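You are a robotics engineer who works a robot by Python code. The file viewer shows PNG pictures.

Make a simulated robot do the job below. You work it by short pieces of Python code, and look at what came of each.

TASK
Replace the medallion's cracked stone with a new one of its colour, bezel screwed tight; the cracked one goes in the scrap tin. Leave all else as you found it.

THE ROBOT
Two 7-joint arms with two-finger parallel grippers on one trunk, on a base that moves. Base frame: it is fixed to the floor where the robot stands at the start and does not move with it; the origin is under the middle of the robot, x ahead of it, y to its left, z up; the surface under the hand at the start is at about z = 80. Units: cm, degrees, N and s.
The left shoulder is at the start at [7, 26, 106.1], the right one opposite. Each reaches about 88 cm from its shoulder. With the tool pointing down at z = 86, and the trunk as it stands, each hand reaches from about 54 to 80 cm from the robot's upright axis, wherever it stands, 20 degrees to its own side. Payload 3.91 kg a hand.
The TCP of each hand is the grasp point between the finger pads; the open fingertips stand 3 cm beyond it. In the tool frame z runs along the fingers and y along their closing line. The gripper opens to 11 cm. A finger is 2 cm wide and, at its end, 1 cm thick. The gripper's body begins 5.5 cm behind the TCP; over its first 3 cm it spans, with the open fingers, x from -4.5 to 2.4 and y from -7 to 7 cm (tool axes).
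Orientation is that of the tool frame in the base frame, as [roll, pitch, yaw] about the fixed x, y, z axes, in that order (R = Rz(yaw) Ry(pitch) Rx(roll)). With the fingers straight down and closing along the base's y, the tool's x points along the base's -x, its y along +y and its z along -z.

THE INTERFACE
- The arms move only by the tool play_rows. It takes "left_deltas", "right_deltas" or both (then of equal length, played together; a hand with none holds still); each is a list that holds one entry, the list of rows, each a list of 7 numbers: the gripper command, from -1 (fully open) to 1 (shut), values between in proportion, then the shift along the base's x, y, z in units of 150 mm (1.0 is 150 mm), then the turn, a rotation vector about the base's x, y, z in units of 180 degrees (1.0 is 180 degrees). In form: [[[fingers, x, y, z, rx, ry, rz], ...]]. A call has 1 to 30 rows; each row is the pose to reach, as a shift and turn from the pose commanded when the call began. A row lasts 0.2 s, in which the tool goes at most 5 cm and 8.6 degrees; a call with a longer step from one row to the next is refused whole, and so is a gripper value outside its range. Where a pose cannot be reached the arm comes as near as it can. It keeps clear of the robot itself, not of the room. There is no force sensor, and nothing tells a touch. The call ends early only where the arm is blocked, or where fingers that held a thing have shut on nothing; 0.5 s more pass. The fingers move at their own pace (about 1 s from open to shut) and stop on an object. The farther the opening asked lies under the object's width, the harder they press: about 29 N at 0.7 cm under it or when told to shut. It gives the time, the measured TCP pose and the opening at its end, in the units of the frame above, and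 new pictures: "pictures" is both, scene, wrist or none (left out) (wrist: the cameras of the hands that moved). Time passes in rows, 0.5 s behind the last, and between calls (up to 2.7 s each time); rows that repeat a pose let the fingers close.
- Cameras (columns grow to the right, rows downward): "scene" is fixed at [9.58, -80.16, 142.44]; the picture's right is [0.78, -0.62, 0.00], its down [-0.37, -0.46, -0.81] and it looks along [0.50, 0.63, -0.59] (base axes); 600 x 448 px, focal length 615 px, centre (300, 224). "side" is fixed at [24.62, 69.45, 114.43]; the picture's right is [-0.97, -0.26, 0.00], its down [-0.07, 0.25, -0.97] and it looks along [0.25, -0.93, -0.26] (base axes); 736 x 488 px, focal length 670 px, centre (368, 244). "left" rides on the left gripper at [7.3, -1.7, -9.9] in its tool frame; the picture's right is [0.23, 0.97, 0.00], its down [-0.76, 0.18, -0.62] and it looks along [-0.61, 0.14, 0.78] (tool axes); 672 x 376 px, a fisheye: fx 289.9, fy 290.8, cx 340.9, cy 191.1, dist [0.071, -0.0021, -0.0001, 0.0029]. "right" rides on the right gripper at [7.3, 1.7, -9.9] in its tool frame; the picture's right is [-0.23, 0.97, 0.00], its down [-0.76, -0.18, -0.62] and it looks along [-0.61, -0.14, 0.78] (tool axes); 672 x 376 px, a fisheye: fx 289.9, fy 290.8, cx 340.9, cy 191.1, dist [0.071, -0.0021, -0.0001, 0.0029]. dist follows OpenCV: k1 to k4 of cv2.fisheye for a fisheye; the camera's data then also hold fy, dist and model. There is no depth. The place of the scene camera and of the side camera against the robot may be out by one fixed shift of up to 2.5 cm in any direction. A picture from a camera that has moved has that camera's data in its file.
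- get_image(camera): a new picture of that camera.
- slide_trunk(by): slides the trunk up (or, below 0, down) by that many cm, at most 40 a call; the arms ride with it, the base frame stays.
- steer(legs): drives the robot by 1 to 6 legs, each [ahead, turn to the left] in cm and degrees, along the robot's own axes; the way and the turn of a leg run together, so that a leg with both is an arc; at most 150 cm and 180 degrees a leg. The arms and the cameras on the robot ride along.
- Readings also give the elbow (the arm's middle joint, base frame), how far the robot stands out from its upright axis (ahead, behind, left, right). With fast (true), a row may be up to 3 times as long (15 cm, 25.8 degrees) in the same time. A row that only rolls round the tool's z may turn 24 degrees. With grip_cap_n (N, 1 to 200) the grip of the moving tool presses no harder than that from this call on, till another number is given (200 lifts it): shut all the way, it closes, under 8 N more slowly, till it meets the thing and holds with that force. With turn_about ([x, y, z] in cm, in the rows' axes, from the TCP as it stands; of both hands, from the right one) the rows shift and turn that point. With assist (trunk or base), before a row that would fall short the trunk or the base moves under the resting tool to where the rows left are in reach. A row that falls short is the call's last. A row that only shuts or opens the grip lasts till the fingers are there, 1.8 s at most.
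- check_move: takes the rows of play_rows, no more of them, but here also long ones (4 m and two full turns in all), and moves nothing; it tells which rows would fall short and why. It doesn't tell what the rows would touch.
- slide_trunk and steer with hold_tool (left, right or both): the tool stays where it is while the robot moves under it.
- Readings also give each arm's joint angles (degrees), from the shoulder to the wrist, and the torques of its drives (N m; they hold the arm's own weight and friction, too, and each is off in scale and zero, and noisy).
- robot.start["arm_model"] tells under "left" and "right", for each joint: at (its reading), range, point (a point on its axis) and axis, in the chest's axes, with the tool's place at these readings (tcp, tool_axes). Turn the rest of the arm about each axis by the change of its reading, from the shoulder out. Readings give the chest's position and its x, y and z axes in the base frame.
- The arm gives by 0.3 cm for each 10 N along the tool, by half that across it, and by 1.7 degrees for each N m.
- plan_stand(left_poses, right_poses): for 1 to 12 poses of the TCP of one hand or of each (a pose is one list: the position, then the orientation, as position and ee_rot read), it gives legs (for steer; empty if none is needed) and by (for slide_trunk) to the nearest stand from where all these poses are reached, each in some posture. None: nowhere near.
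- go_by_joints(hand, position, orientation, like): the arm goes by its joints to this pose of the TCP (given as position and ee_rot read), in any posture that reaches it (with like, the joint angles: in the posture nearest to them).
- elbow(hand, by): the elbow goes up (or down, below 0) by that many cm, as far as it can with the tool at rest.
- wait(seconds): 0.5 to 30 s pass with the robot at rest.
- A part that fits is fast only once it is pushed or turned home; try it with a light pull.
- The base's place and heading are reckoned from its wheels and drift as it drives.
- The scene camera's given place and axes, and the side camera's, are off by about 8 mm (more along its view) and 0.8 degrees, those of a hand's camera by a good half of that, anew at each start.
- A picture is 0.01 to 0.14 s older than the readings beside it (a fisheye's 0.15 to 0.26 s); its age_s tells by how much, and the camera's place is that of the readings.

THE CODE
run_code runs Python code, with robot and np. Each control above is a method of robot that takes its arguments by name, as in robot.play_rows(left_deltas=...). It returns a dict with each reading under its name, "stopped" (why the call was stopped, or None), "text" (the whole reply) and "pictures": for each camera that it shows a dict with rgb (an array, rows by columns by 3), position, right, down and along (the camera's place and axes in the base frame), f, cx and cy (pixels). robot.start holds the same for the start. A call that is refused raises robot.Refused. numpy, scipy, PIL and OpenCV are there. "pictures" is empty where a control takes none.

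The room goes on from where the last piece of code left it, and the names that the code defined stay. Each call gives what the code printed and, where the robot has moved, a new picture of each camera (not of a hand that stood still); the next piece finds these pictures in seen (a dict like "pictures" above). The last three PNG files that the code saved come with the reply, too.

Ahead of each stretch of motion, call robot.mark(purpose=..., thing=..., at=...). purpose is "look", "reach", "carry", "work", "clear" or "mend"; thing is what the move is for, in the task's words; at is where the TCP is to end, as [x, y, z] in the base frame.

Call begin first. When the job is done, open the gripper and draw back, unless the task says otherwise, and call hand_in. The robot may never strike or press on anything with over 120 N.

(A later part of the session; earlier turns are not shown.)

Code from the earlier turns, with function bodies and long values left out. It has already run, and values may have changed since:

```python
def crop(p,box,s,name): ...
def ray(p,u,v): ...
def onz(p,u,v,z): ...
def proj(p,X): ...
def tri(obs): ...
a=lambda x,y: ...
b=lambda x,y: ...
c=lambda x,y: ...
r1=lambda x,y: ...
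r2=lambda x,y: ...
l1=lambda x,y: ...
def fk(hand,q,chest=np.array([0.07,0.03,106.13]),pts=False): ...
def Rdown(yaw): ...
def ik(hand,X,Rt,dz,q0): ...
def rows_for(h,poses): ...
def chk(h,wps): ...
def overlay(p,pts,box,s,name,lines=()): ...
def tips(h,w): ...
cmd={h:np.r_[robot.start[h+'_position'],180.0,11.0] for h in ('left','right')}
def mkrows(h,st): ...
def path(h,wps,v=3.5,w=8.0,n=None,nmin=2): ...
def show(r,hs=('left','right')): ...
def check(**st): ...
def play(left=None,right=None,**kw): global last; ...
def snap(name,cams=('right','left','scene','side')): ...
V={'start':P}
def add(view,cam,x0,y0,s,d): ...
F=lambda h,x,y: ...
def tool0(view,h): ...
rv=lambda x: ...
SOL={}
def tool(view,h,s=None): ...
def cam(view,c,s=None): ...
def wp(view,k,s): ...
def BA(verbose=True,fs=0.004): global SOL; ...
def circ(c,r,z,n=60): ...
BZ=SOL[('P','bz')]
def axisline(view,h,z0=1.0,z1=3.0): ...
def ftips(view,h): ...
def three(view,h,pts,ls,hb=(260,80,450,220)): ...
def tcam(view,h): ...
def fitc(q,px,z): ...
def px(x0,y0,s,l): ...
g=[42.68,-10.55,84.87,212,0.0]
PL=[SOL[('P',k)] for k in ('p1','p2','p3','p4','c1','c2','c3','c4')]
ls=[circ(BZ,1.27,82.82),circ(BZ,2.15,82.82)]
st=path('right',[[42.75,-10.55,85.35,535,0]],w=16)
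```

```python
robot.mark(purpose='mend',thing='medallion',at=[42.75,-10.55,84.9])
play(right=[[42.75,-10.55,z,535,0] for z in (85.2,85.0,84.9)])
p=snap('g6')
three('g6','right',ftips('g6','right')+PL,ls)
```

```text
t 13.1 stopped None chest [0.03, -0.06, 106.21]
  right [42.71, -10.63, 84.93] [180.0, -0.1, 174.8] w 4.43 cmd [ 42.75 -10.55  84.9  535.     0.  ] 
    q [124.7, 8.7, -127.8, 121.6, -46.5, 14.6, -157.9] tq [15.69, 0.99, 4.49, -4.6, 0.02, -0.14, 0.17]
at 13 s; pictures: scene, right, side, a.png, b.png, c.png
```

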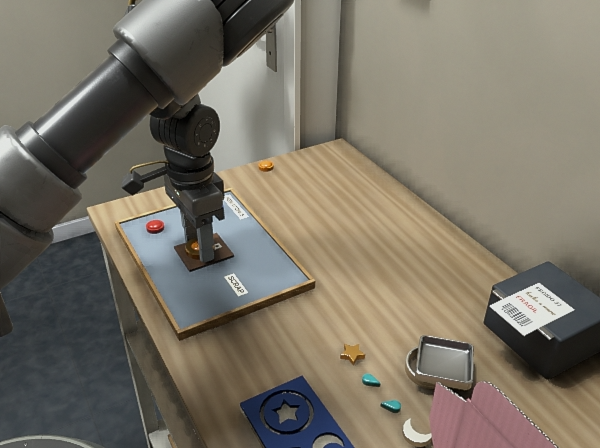

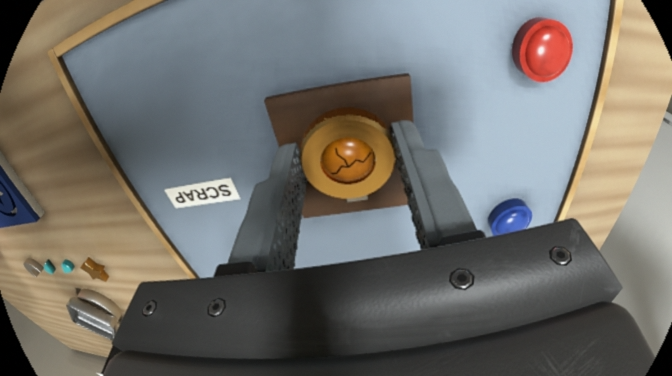

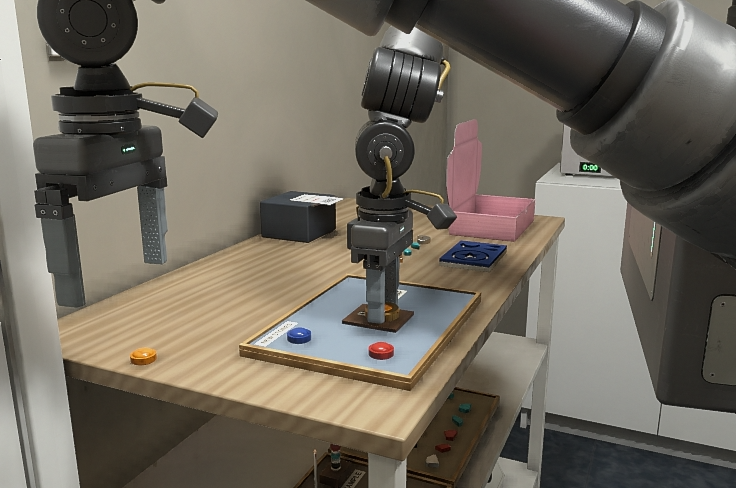

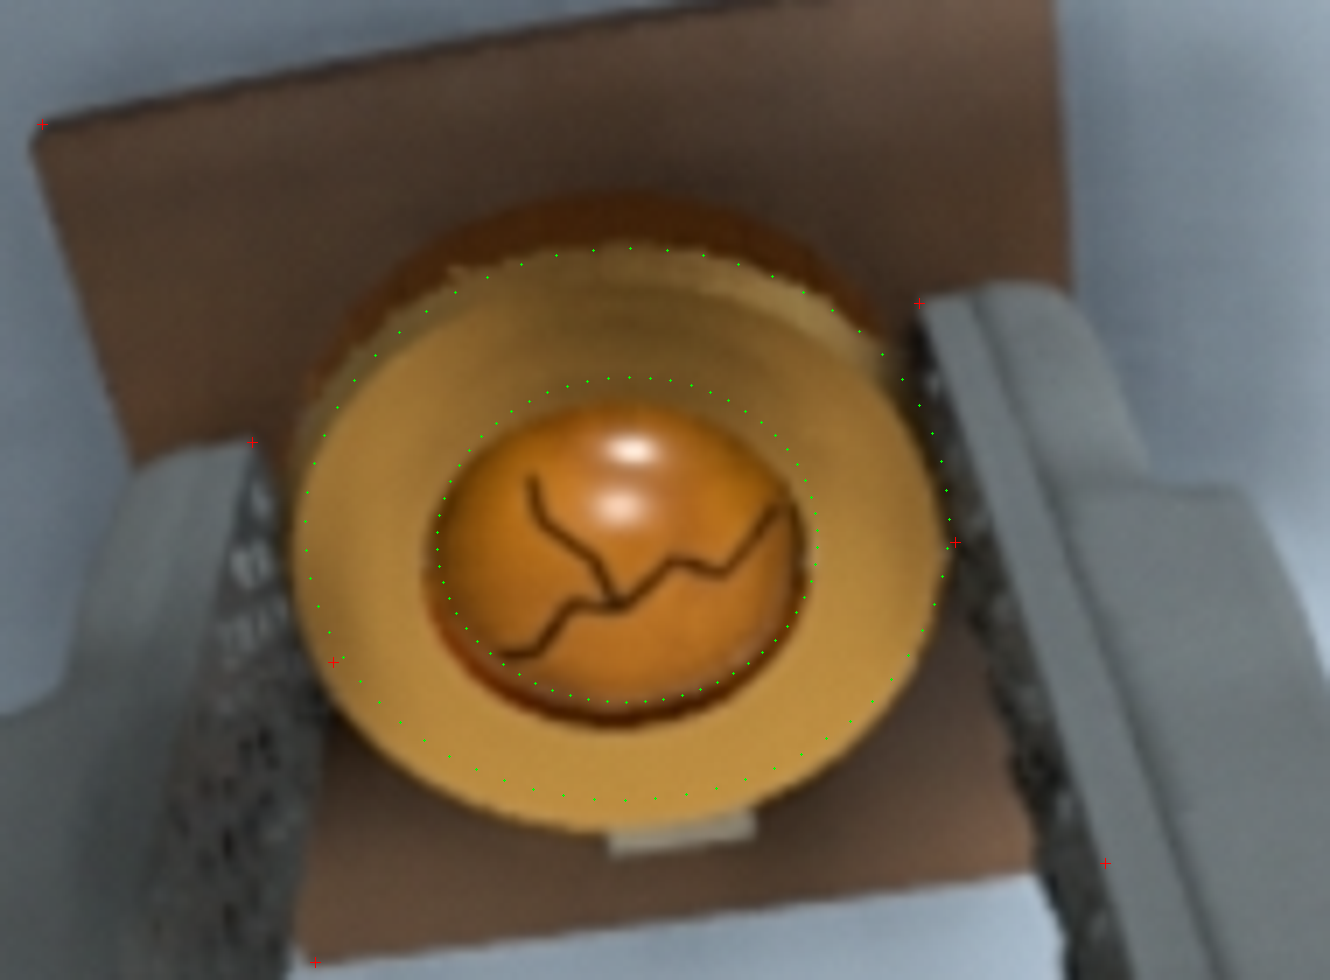

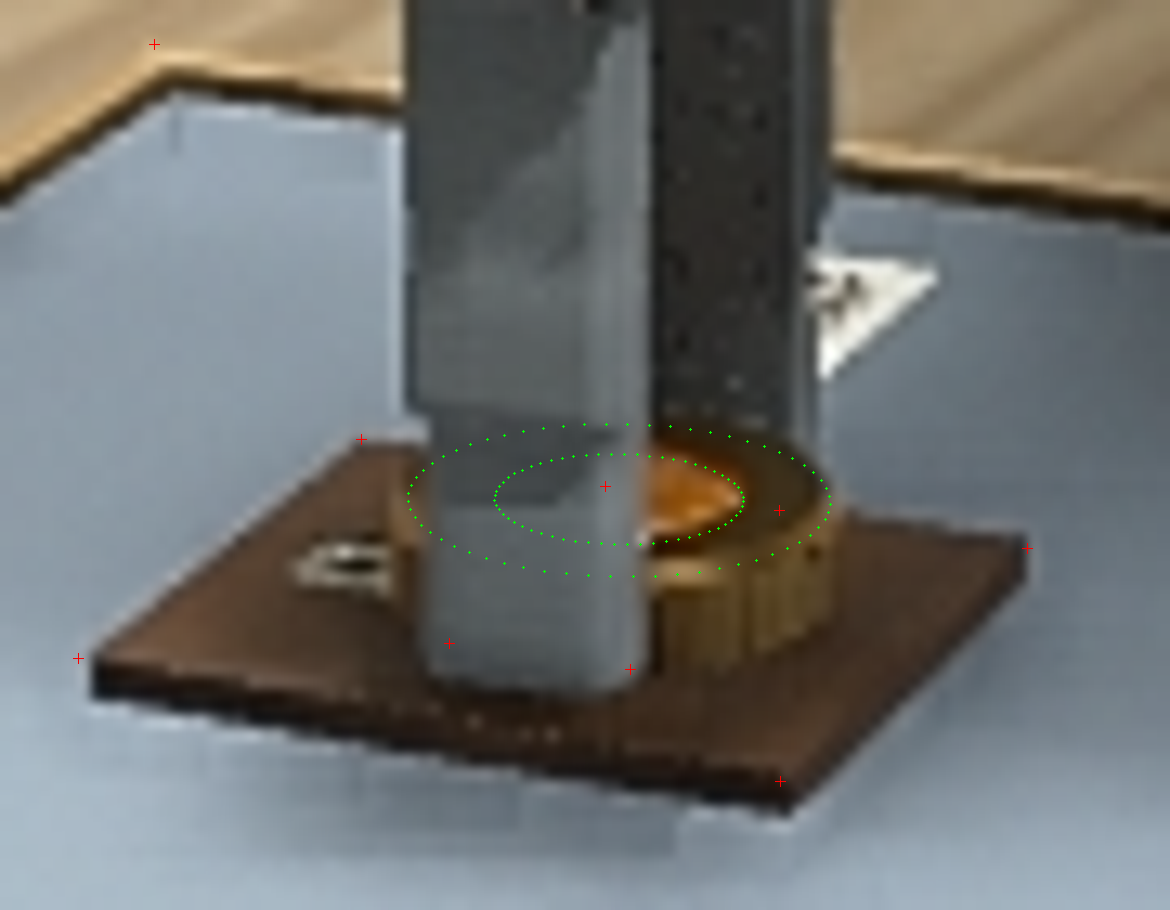

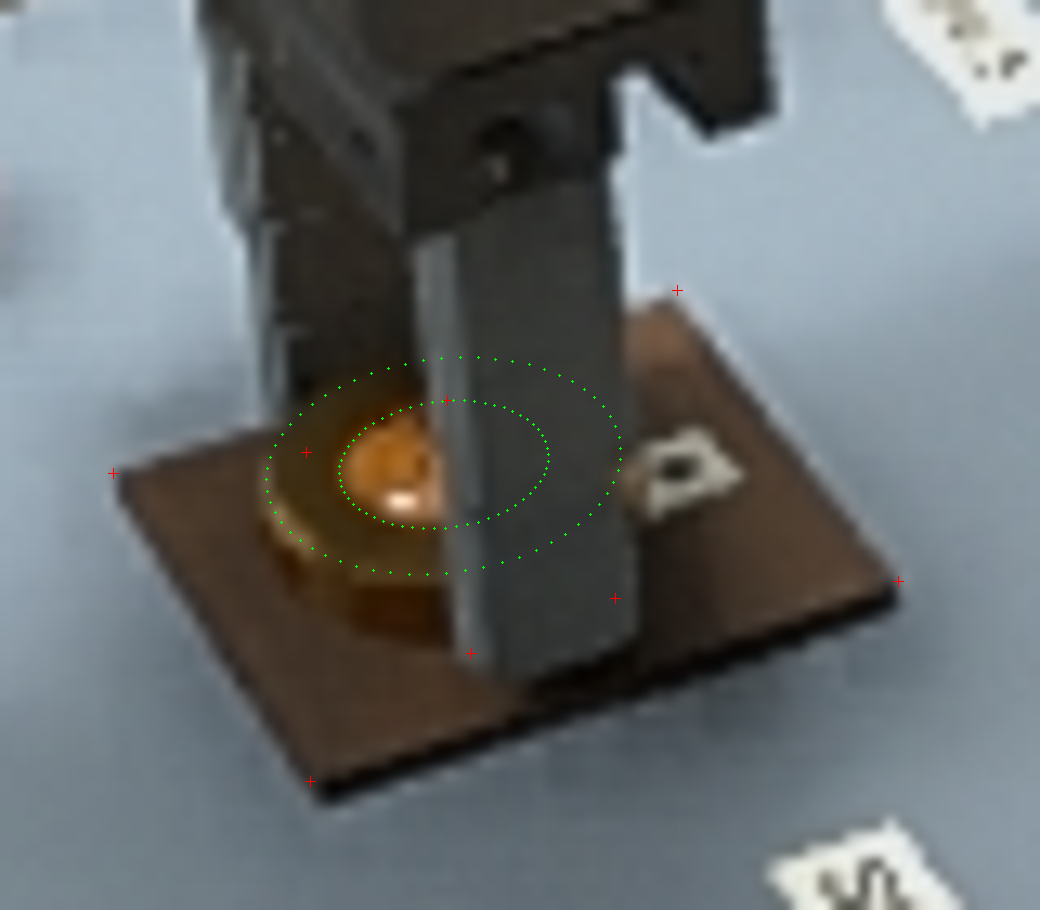

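```python
robot.mark(purpose='reach',thing='bezel',at=[42.7,-10.6,84.95])
c0=cmd['right'].copy()
st=path('right',[[42.68,-10.6,84.95,214,6.0]],w=23)
st[:,4]=6.0
st=np.vstack([np.r_[c0[:4],6.0],st])
print(len(st));check(right=st)
play(right=st)
p=snap('g7')
three('g7','right',ftips('g7','right')+PL,ls)
def tcirc(r,z,c=(0,0)): return circ(c,r,z)
overlay(tcam('g7','right'),[[0,0,2.05]],(260,80,450,220),7,'a.png',[tcirc(1.28,2.05),tcirc(2.15,2.05)])
```

```text
18
every row is in reach
t 17.5 stopped None chest [0.05, -0.06, 106.2]
  right [42.72, -10.66, 84.93] [-179.7, 0.1, -145.9] w 5.96 cmd [ 42.68 -10.6   84.95 214.     6.  ] 
    q [114.4, 14.3, -112.0, 121.1, -64.8, 12.3, 160.9] tq [15.68, -1.25, 6.52, -2.8, 0.17, 0.22, 0.21]
at 17 s; pictures: scene, right, side, b.png, c.png, a.png
```

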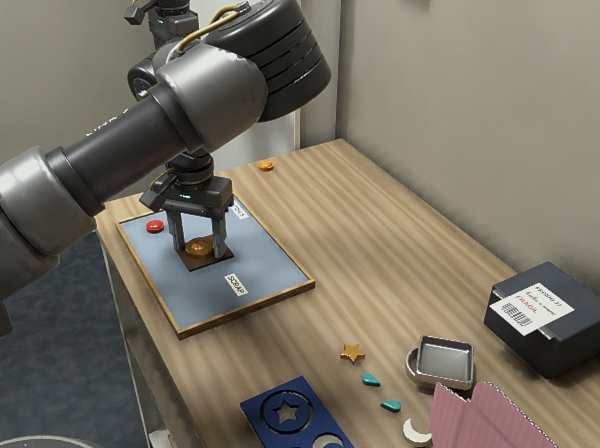

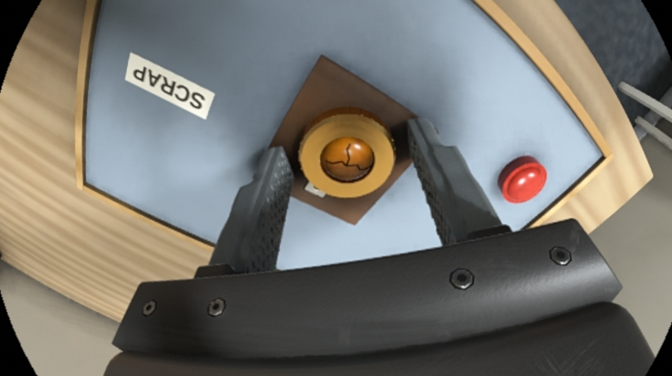

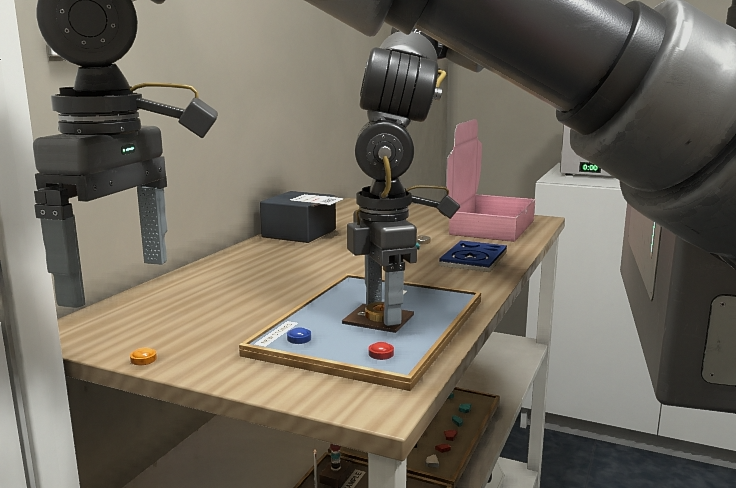

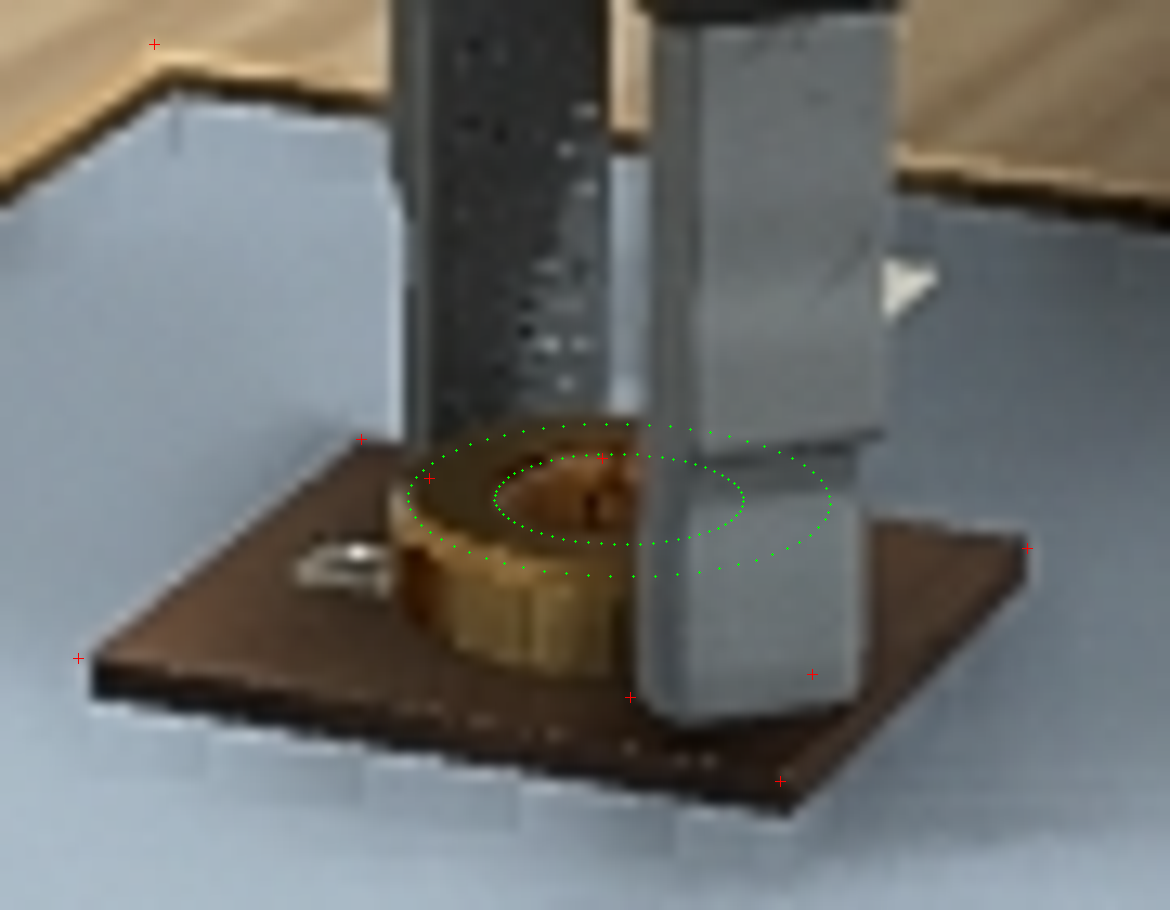

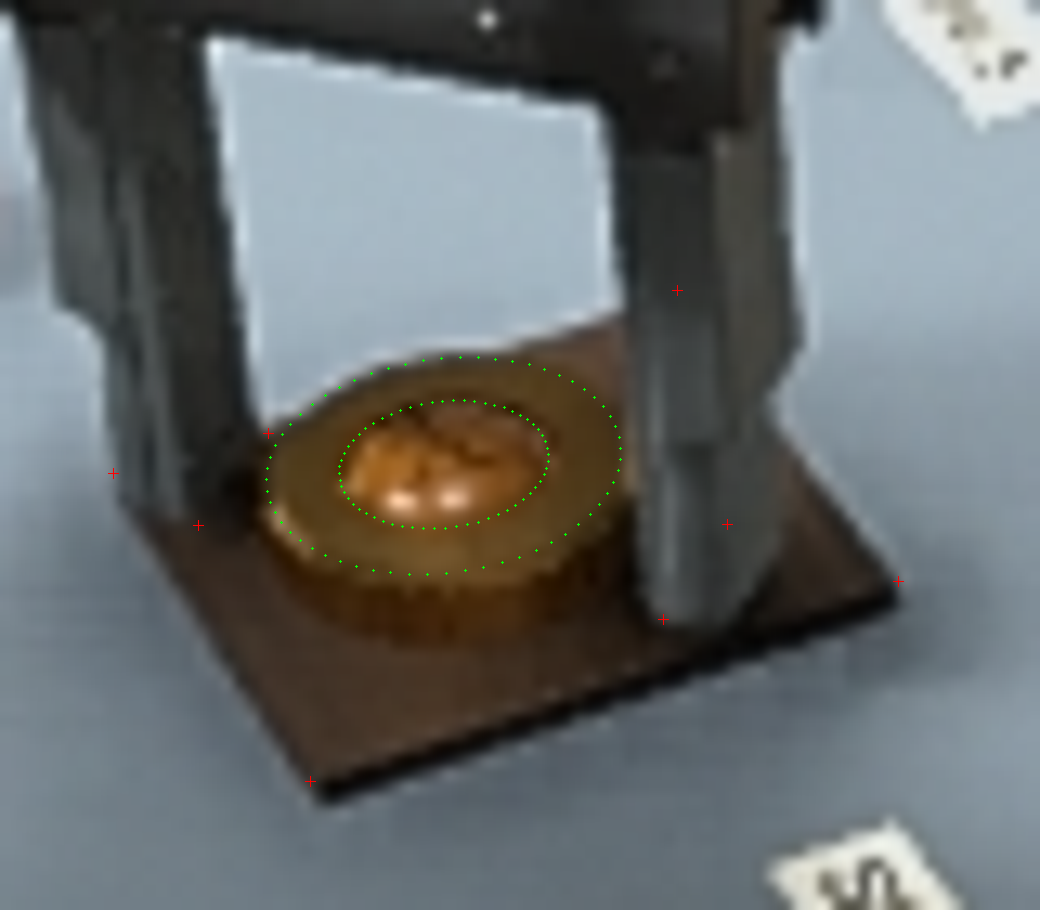

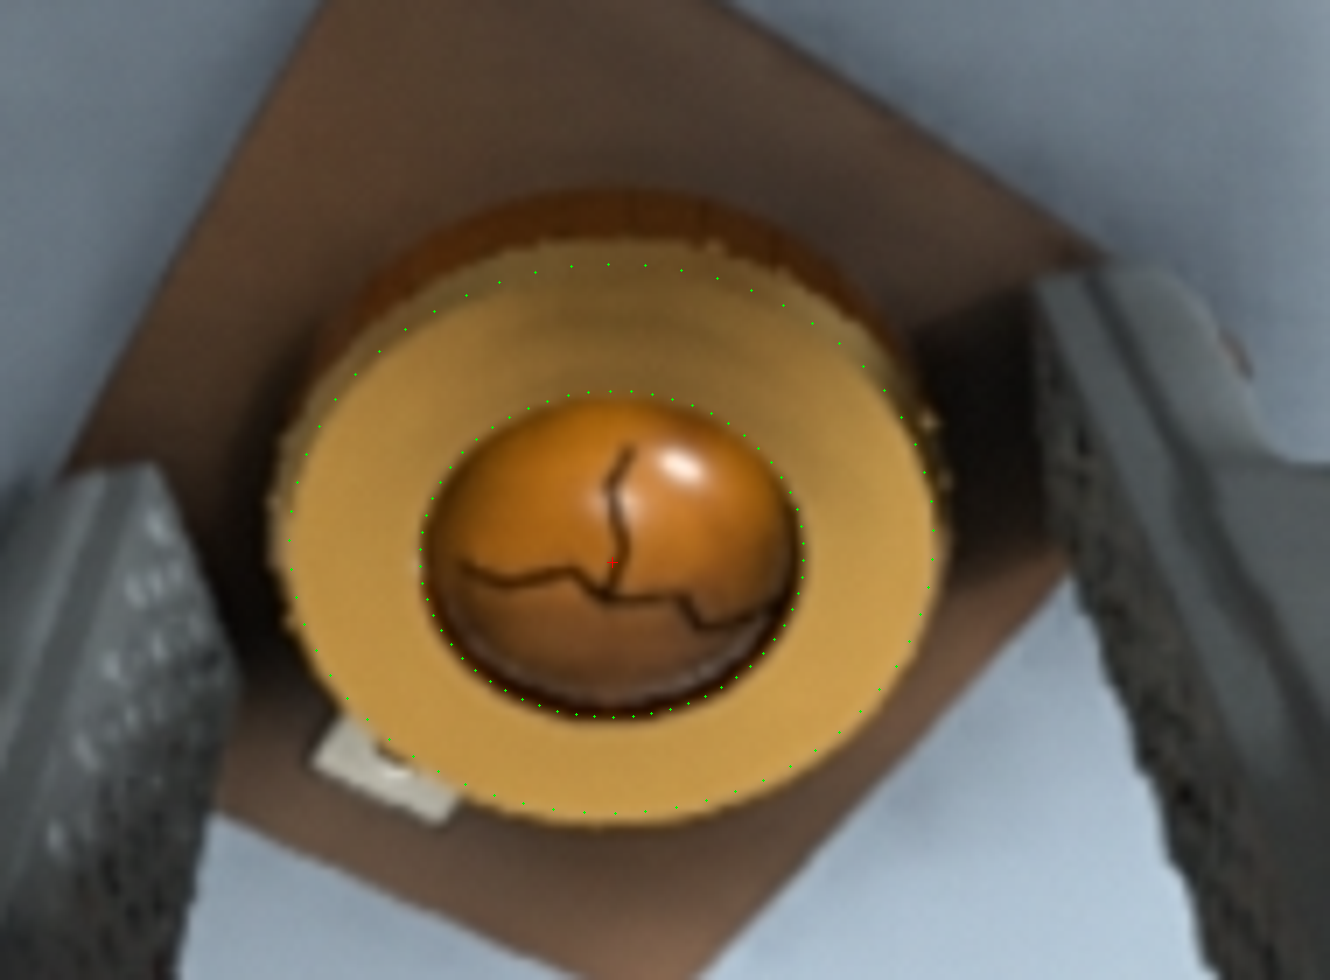

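```python
robot.mark(purpose='work',thing='bezel',at=[42.8,-10.6,85.15])
c0=cmd['right'].copy()
st=path('right',[[42.85,-10.6,85.15,400,0]],w=16); st[:,4]=0
st=np.vstack([np.r_[c0[:4],0],st])
play(right=st)
p=snap('g8')
three('g8','right',PL,[])
```

```text
t 21.2 stopped None chest [0.02, 0.07, 106.18]
  right [43.01, -10.56, 85.1] [179.9, 0.0, 39.9] w 4.39 cmd [ 42.85 -10.6   85.15 400.     0.  ] 
    q [120.6, 11.6, -120.6, 121.1, -55.1, 14.4, -24.2] tq [16.35, -0.44, 5.54, -3.3, 0.4, 0.25, 0.21]
at 21 s; pictures: scene, right, side, a.png, b.png, c.png
```

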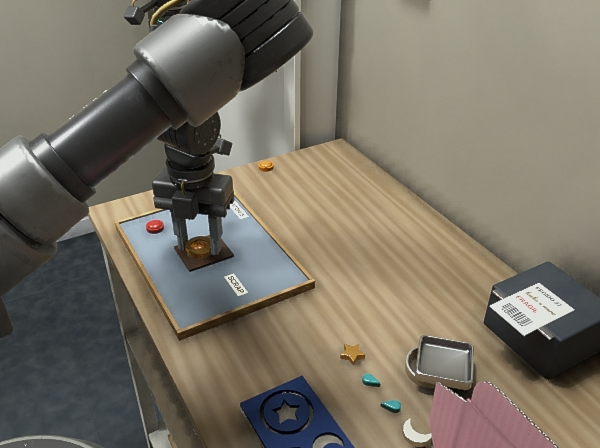

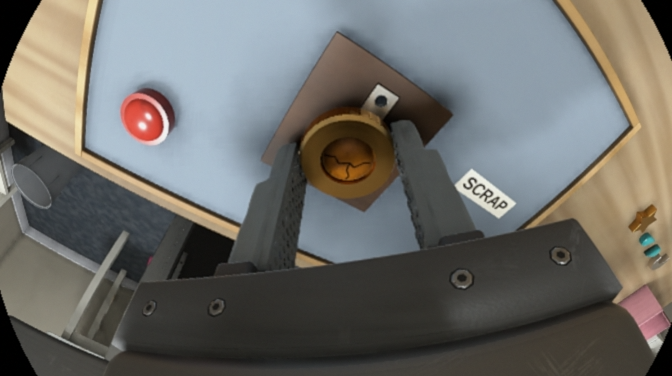

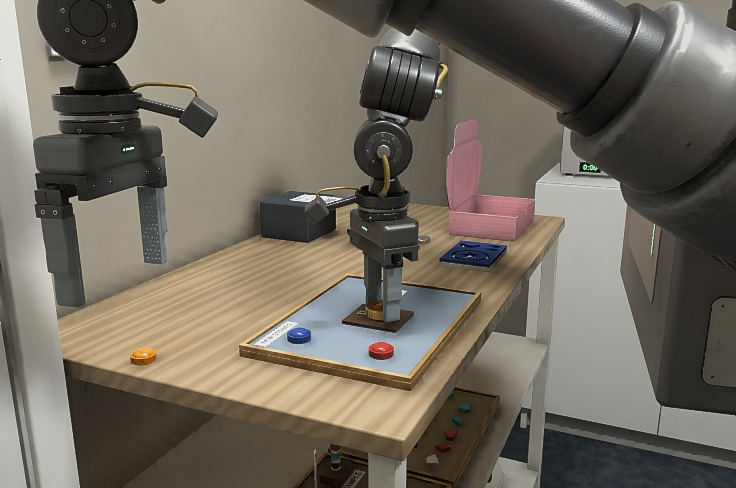

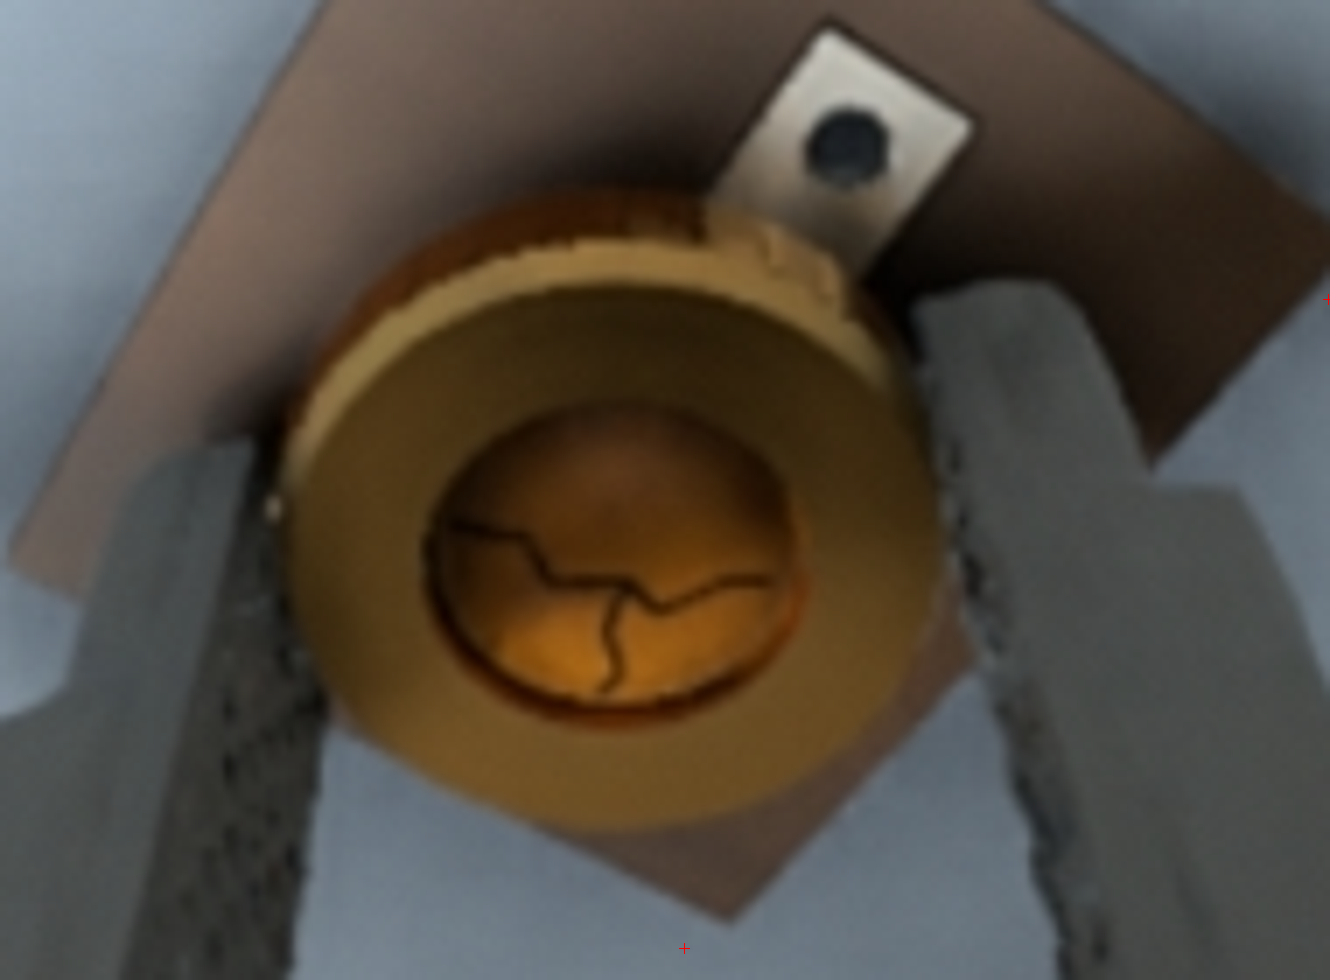

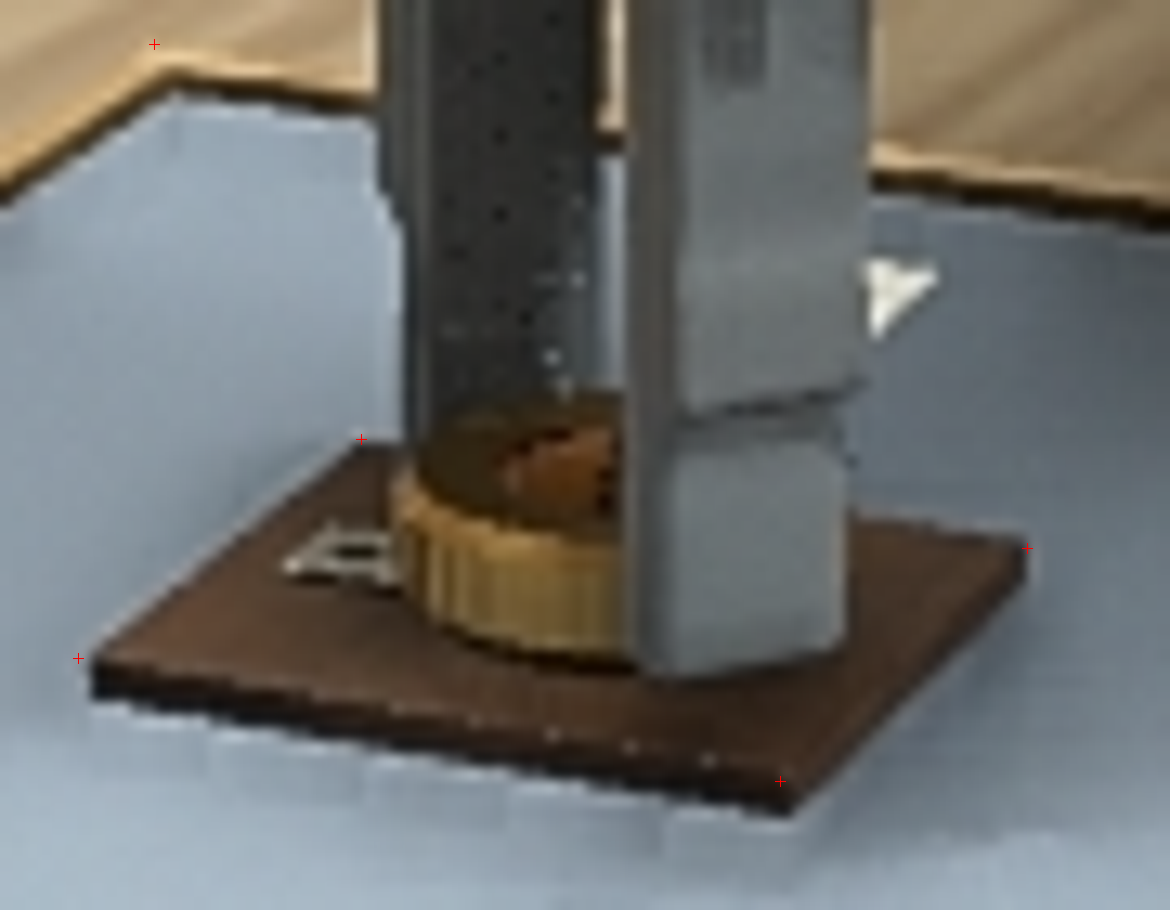

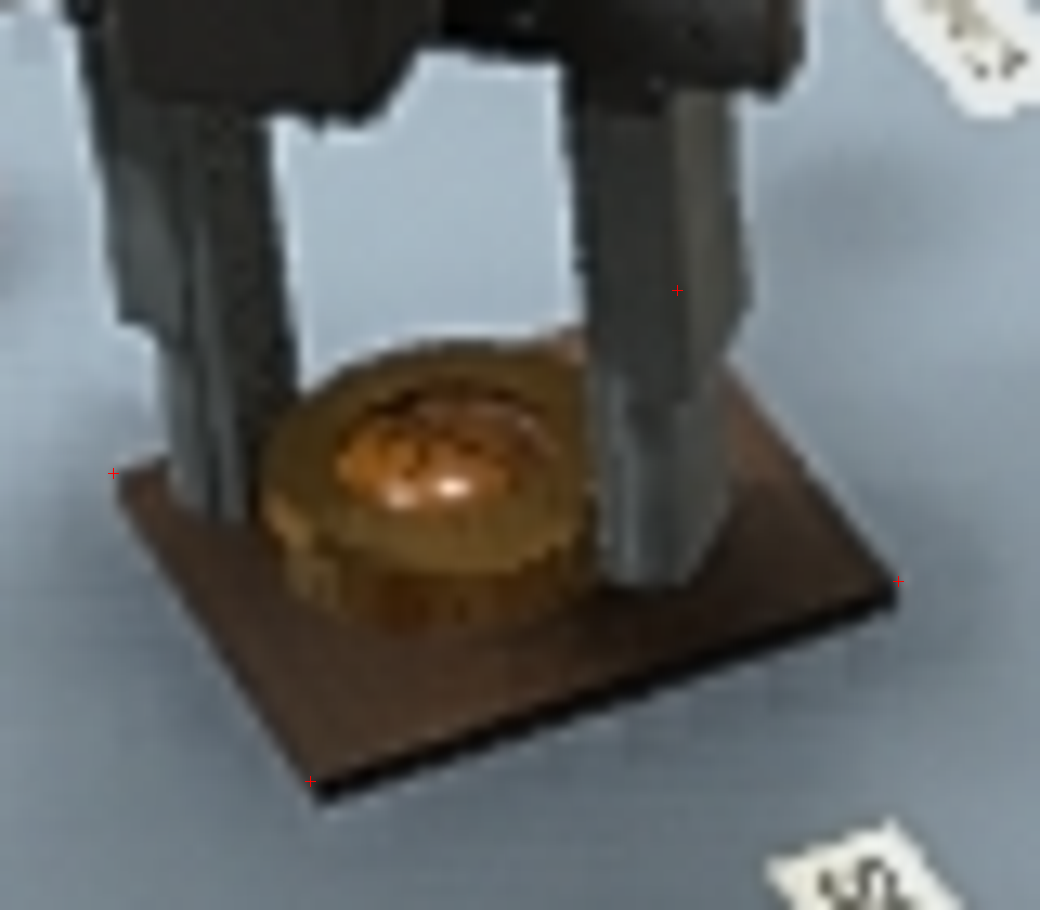

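```python
st=path('right',[[42.75,-10.55,85.19,540,0]],w=16)
check(right=st)
play(right=st)
p=snap('g9')
three('g9','right',PL,[])
```

```text
every row is in reach
t 23.9 stopped None chest [0.03, 0.06, 106.2]
  right [42.76, -10.63, 85.27] [179.8, -0.1, -180.0] w 4.39 cmd [ 42.75 -10.55  85.19 540.     0.  ] 
    q [125.4, 8.6, -127.9, 121.7, -46.1, 15.0, -163.0] tq [14.95, 0.13, 5.37, -3.81, 0.56, 0.16, 0.11]
at 24 s; pictures: scene, right, side, a.png, b.png, c.png
```

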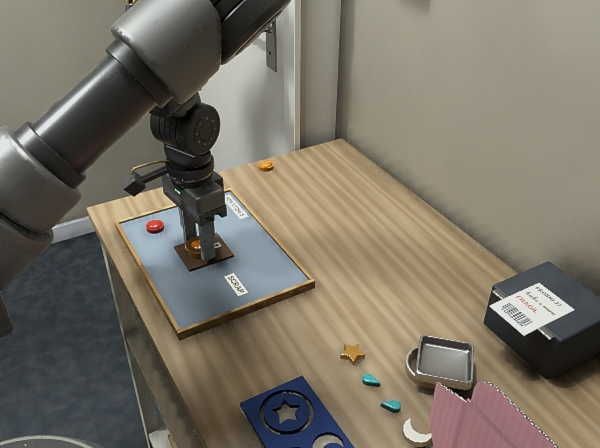

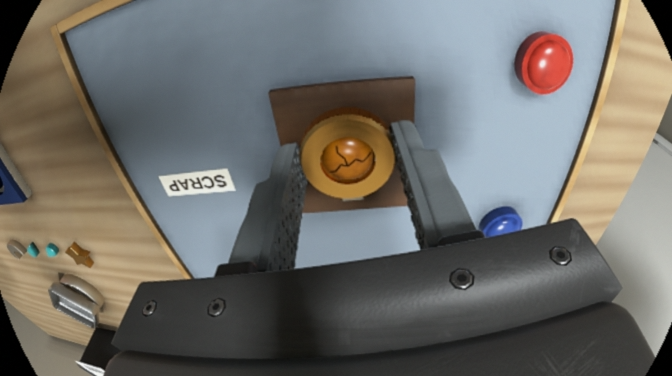

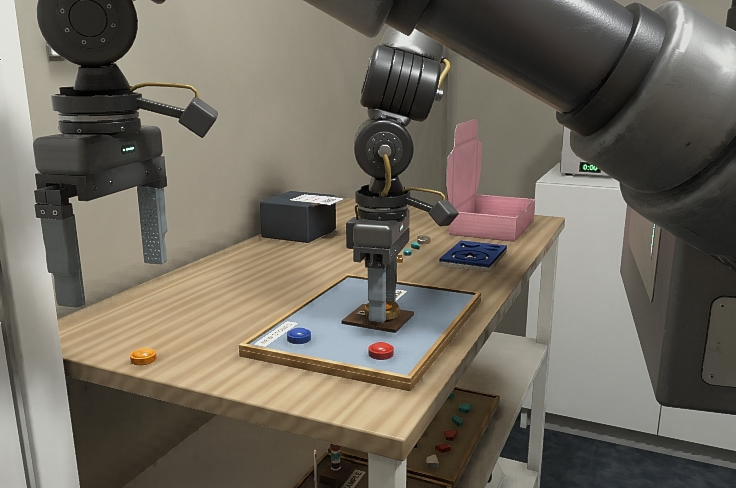

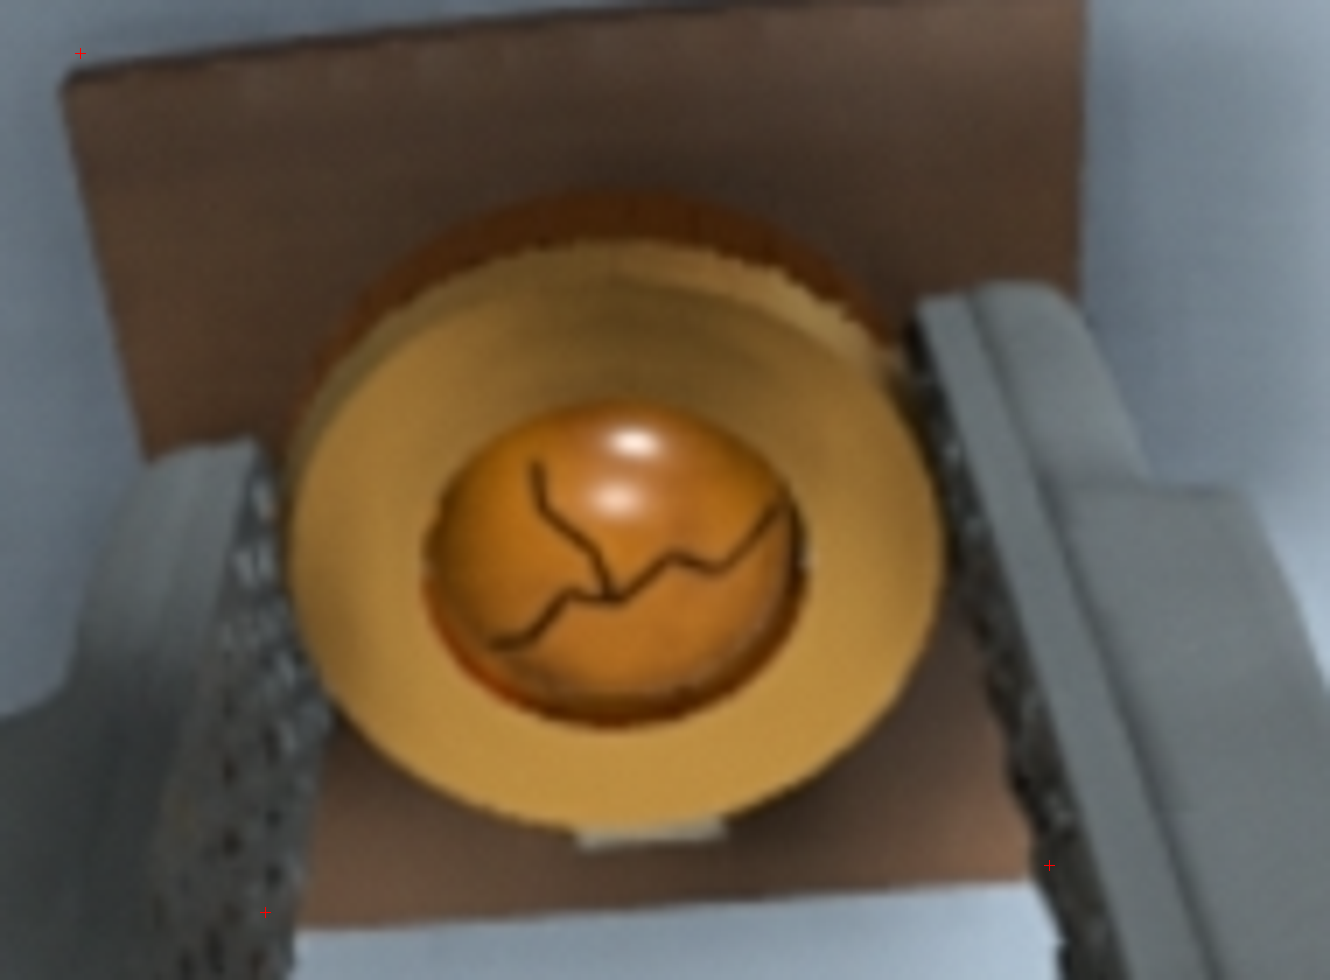

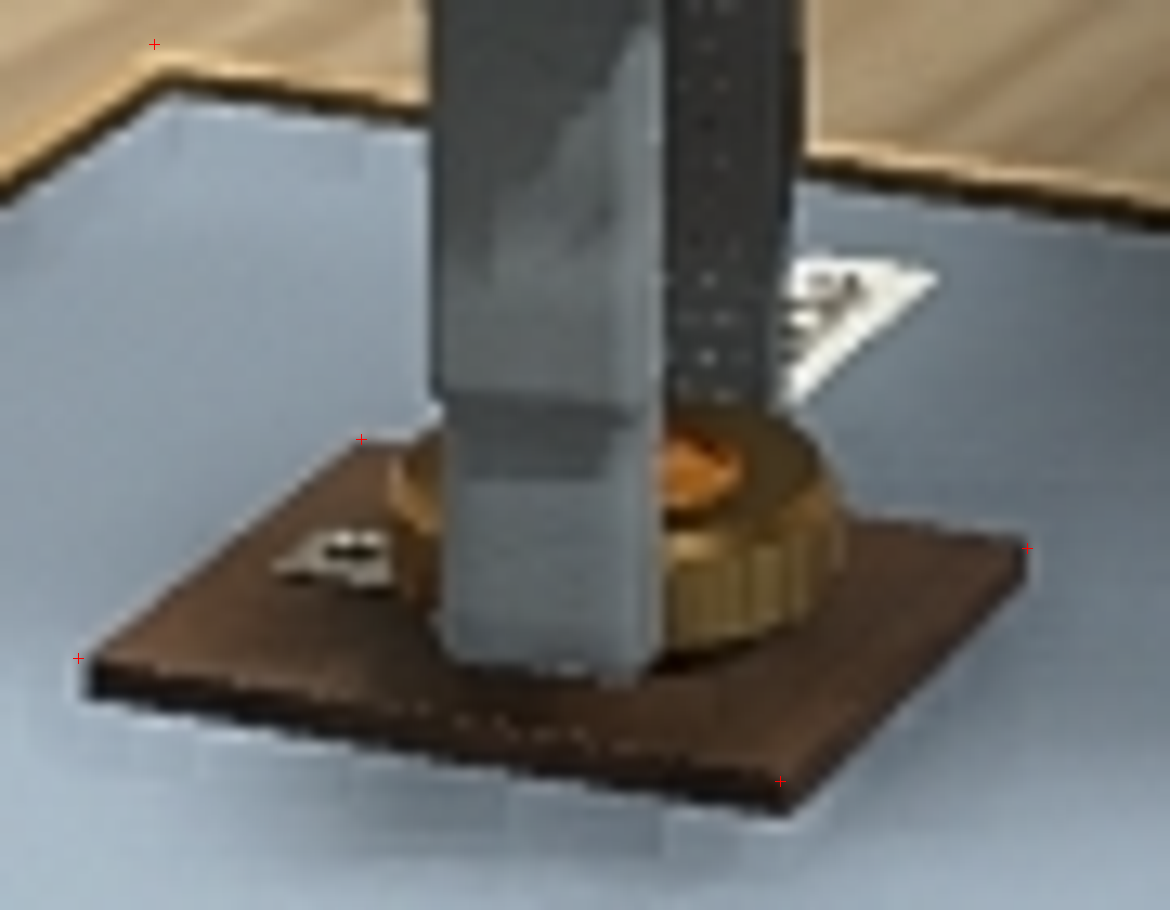

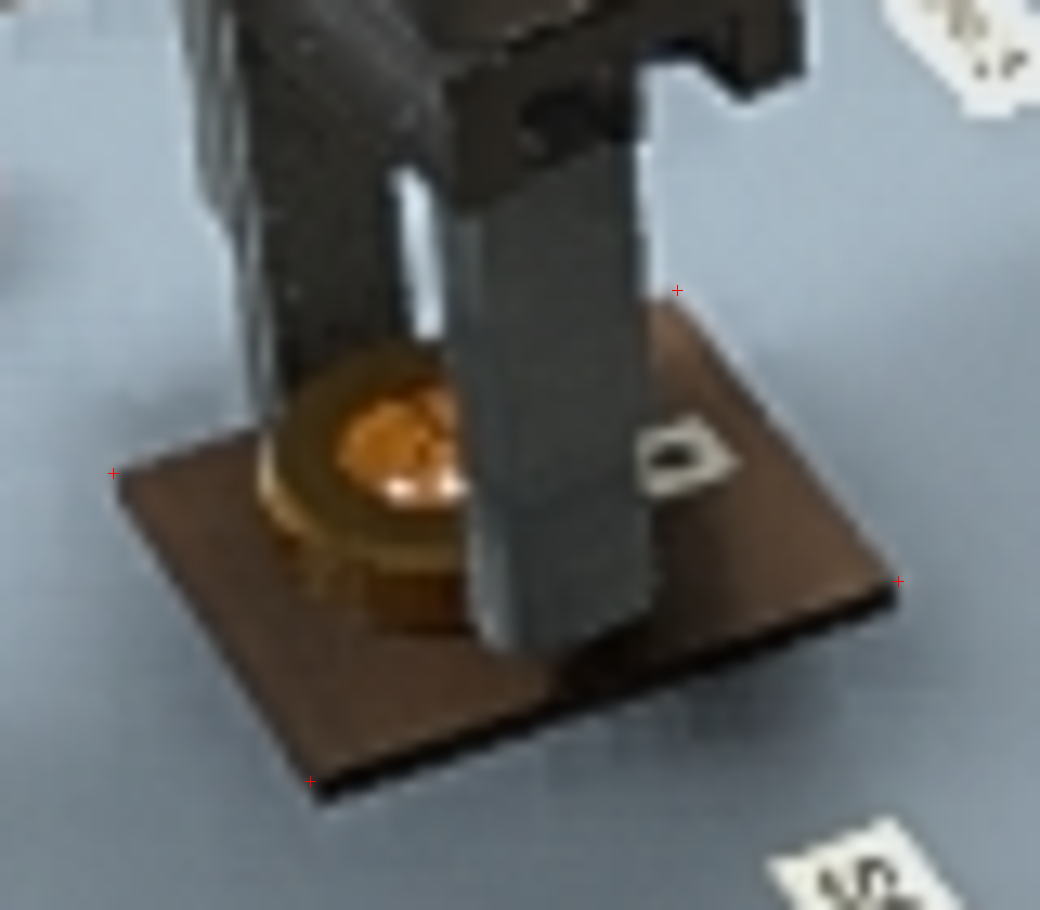

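```python
robot.mark(purpose='reach',thing='bezel',at=[42.7,-10.6,85.03])
c0=cmd['right'].copy()
pre=np.array([np.r_[c0[:2],85.03,c0[3],0],np.r_[c0[:2],85.03,c0[3],6.0]])
st=path('right',[[42.69,-10.58,85.03,214,6.0]],w=23); st[:,4]=6.0; st[:,2]=85.03
play(right=np.vstack([pre,st]))
p=snap('g10')
overlay(tcam('g10','right'),[[0,0,2.05]],(260,80,450,220),7,'a.png',[tcirc(1.28,2.05),tcirc(2.15,2.05)])
```

```text
t 28.4 stopped None chest [0.04, -0.01, 106.01]
  right [42.83, -10.54, 84.98] [-180.0, 0.1, -146.3] w 6.0 cmd [ 42.69 -10.58  85.03 214.     6.  ] 
    q [115.2, 14.1, -112.9, 121.1, -63.6, 12.7, 161.3] tq [15.77, -0.9, 6.31, -2.79, 0.14, 0.25, 0.22]
at 28 s; pictures: scene, right, side, a.png
```

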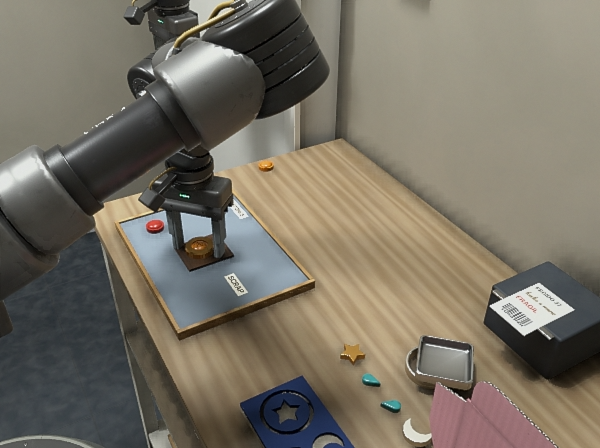

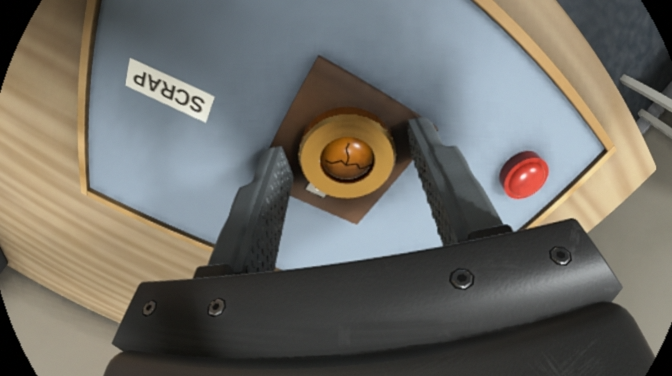

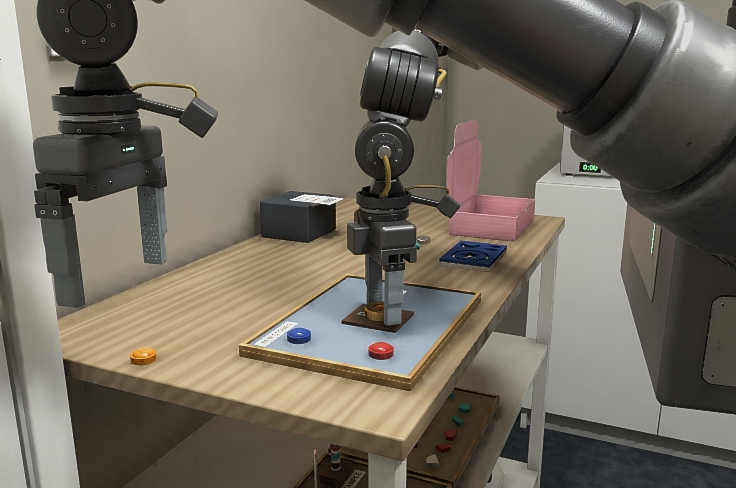

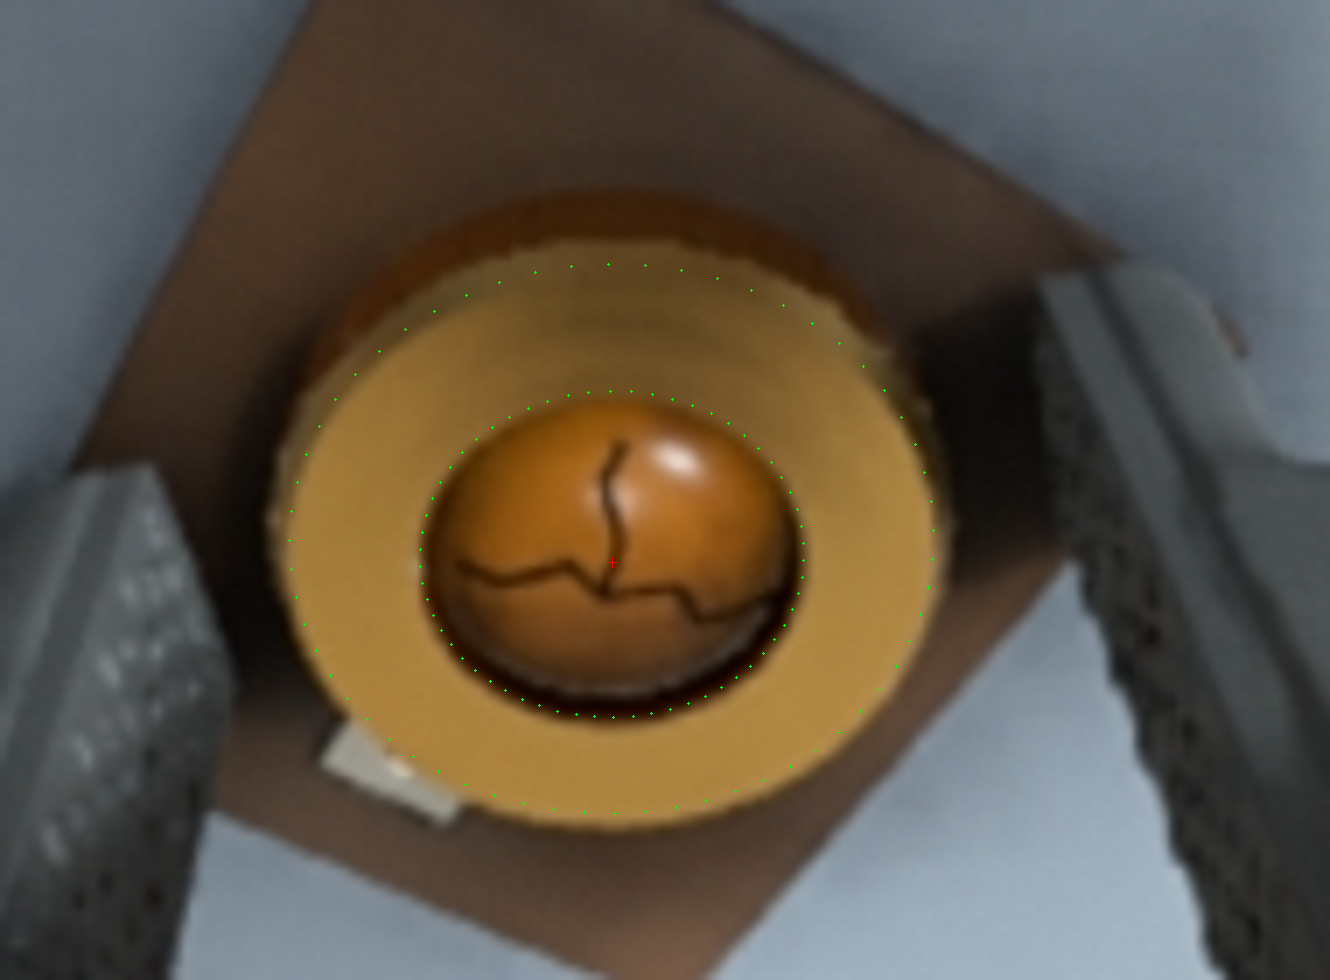

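```python
robot.mark(purpose='work',thing='bezel',at=[42.8,-10.6,85.25])
c0=cmd['right'].copy()
st=path('right',[[42.83,-10.6,85.25,345,0]],w=16); st[:,4]=0
st=np.vstack([np.r_[c0[:4],0],st])
play(right=st)
p=snap('g11')
three('g11','right',PL,[])
```

```text
t 31.7 stopped None chest [0.06, -0.03, 106.03]
  right [43.02, -10.64, 85.21] [179.9, 0.1, -14.8] w 4.46 cmd [ 42.83 -10.6   85.25 345.     0.  ] 
    q [119.4, 12.3, -118.9, 120.9, -57.1, 14.2, 30.2] tq [15.42, 0.08, 5.76, -3.06, 0.15, 0.35, 0.24]
at 32 s; pictures: scene, right, side, a.png, b.png, c.png
```

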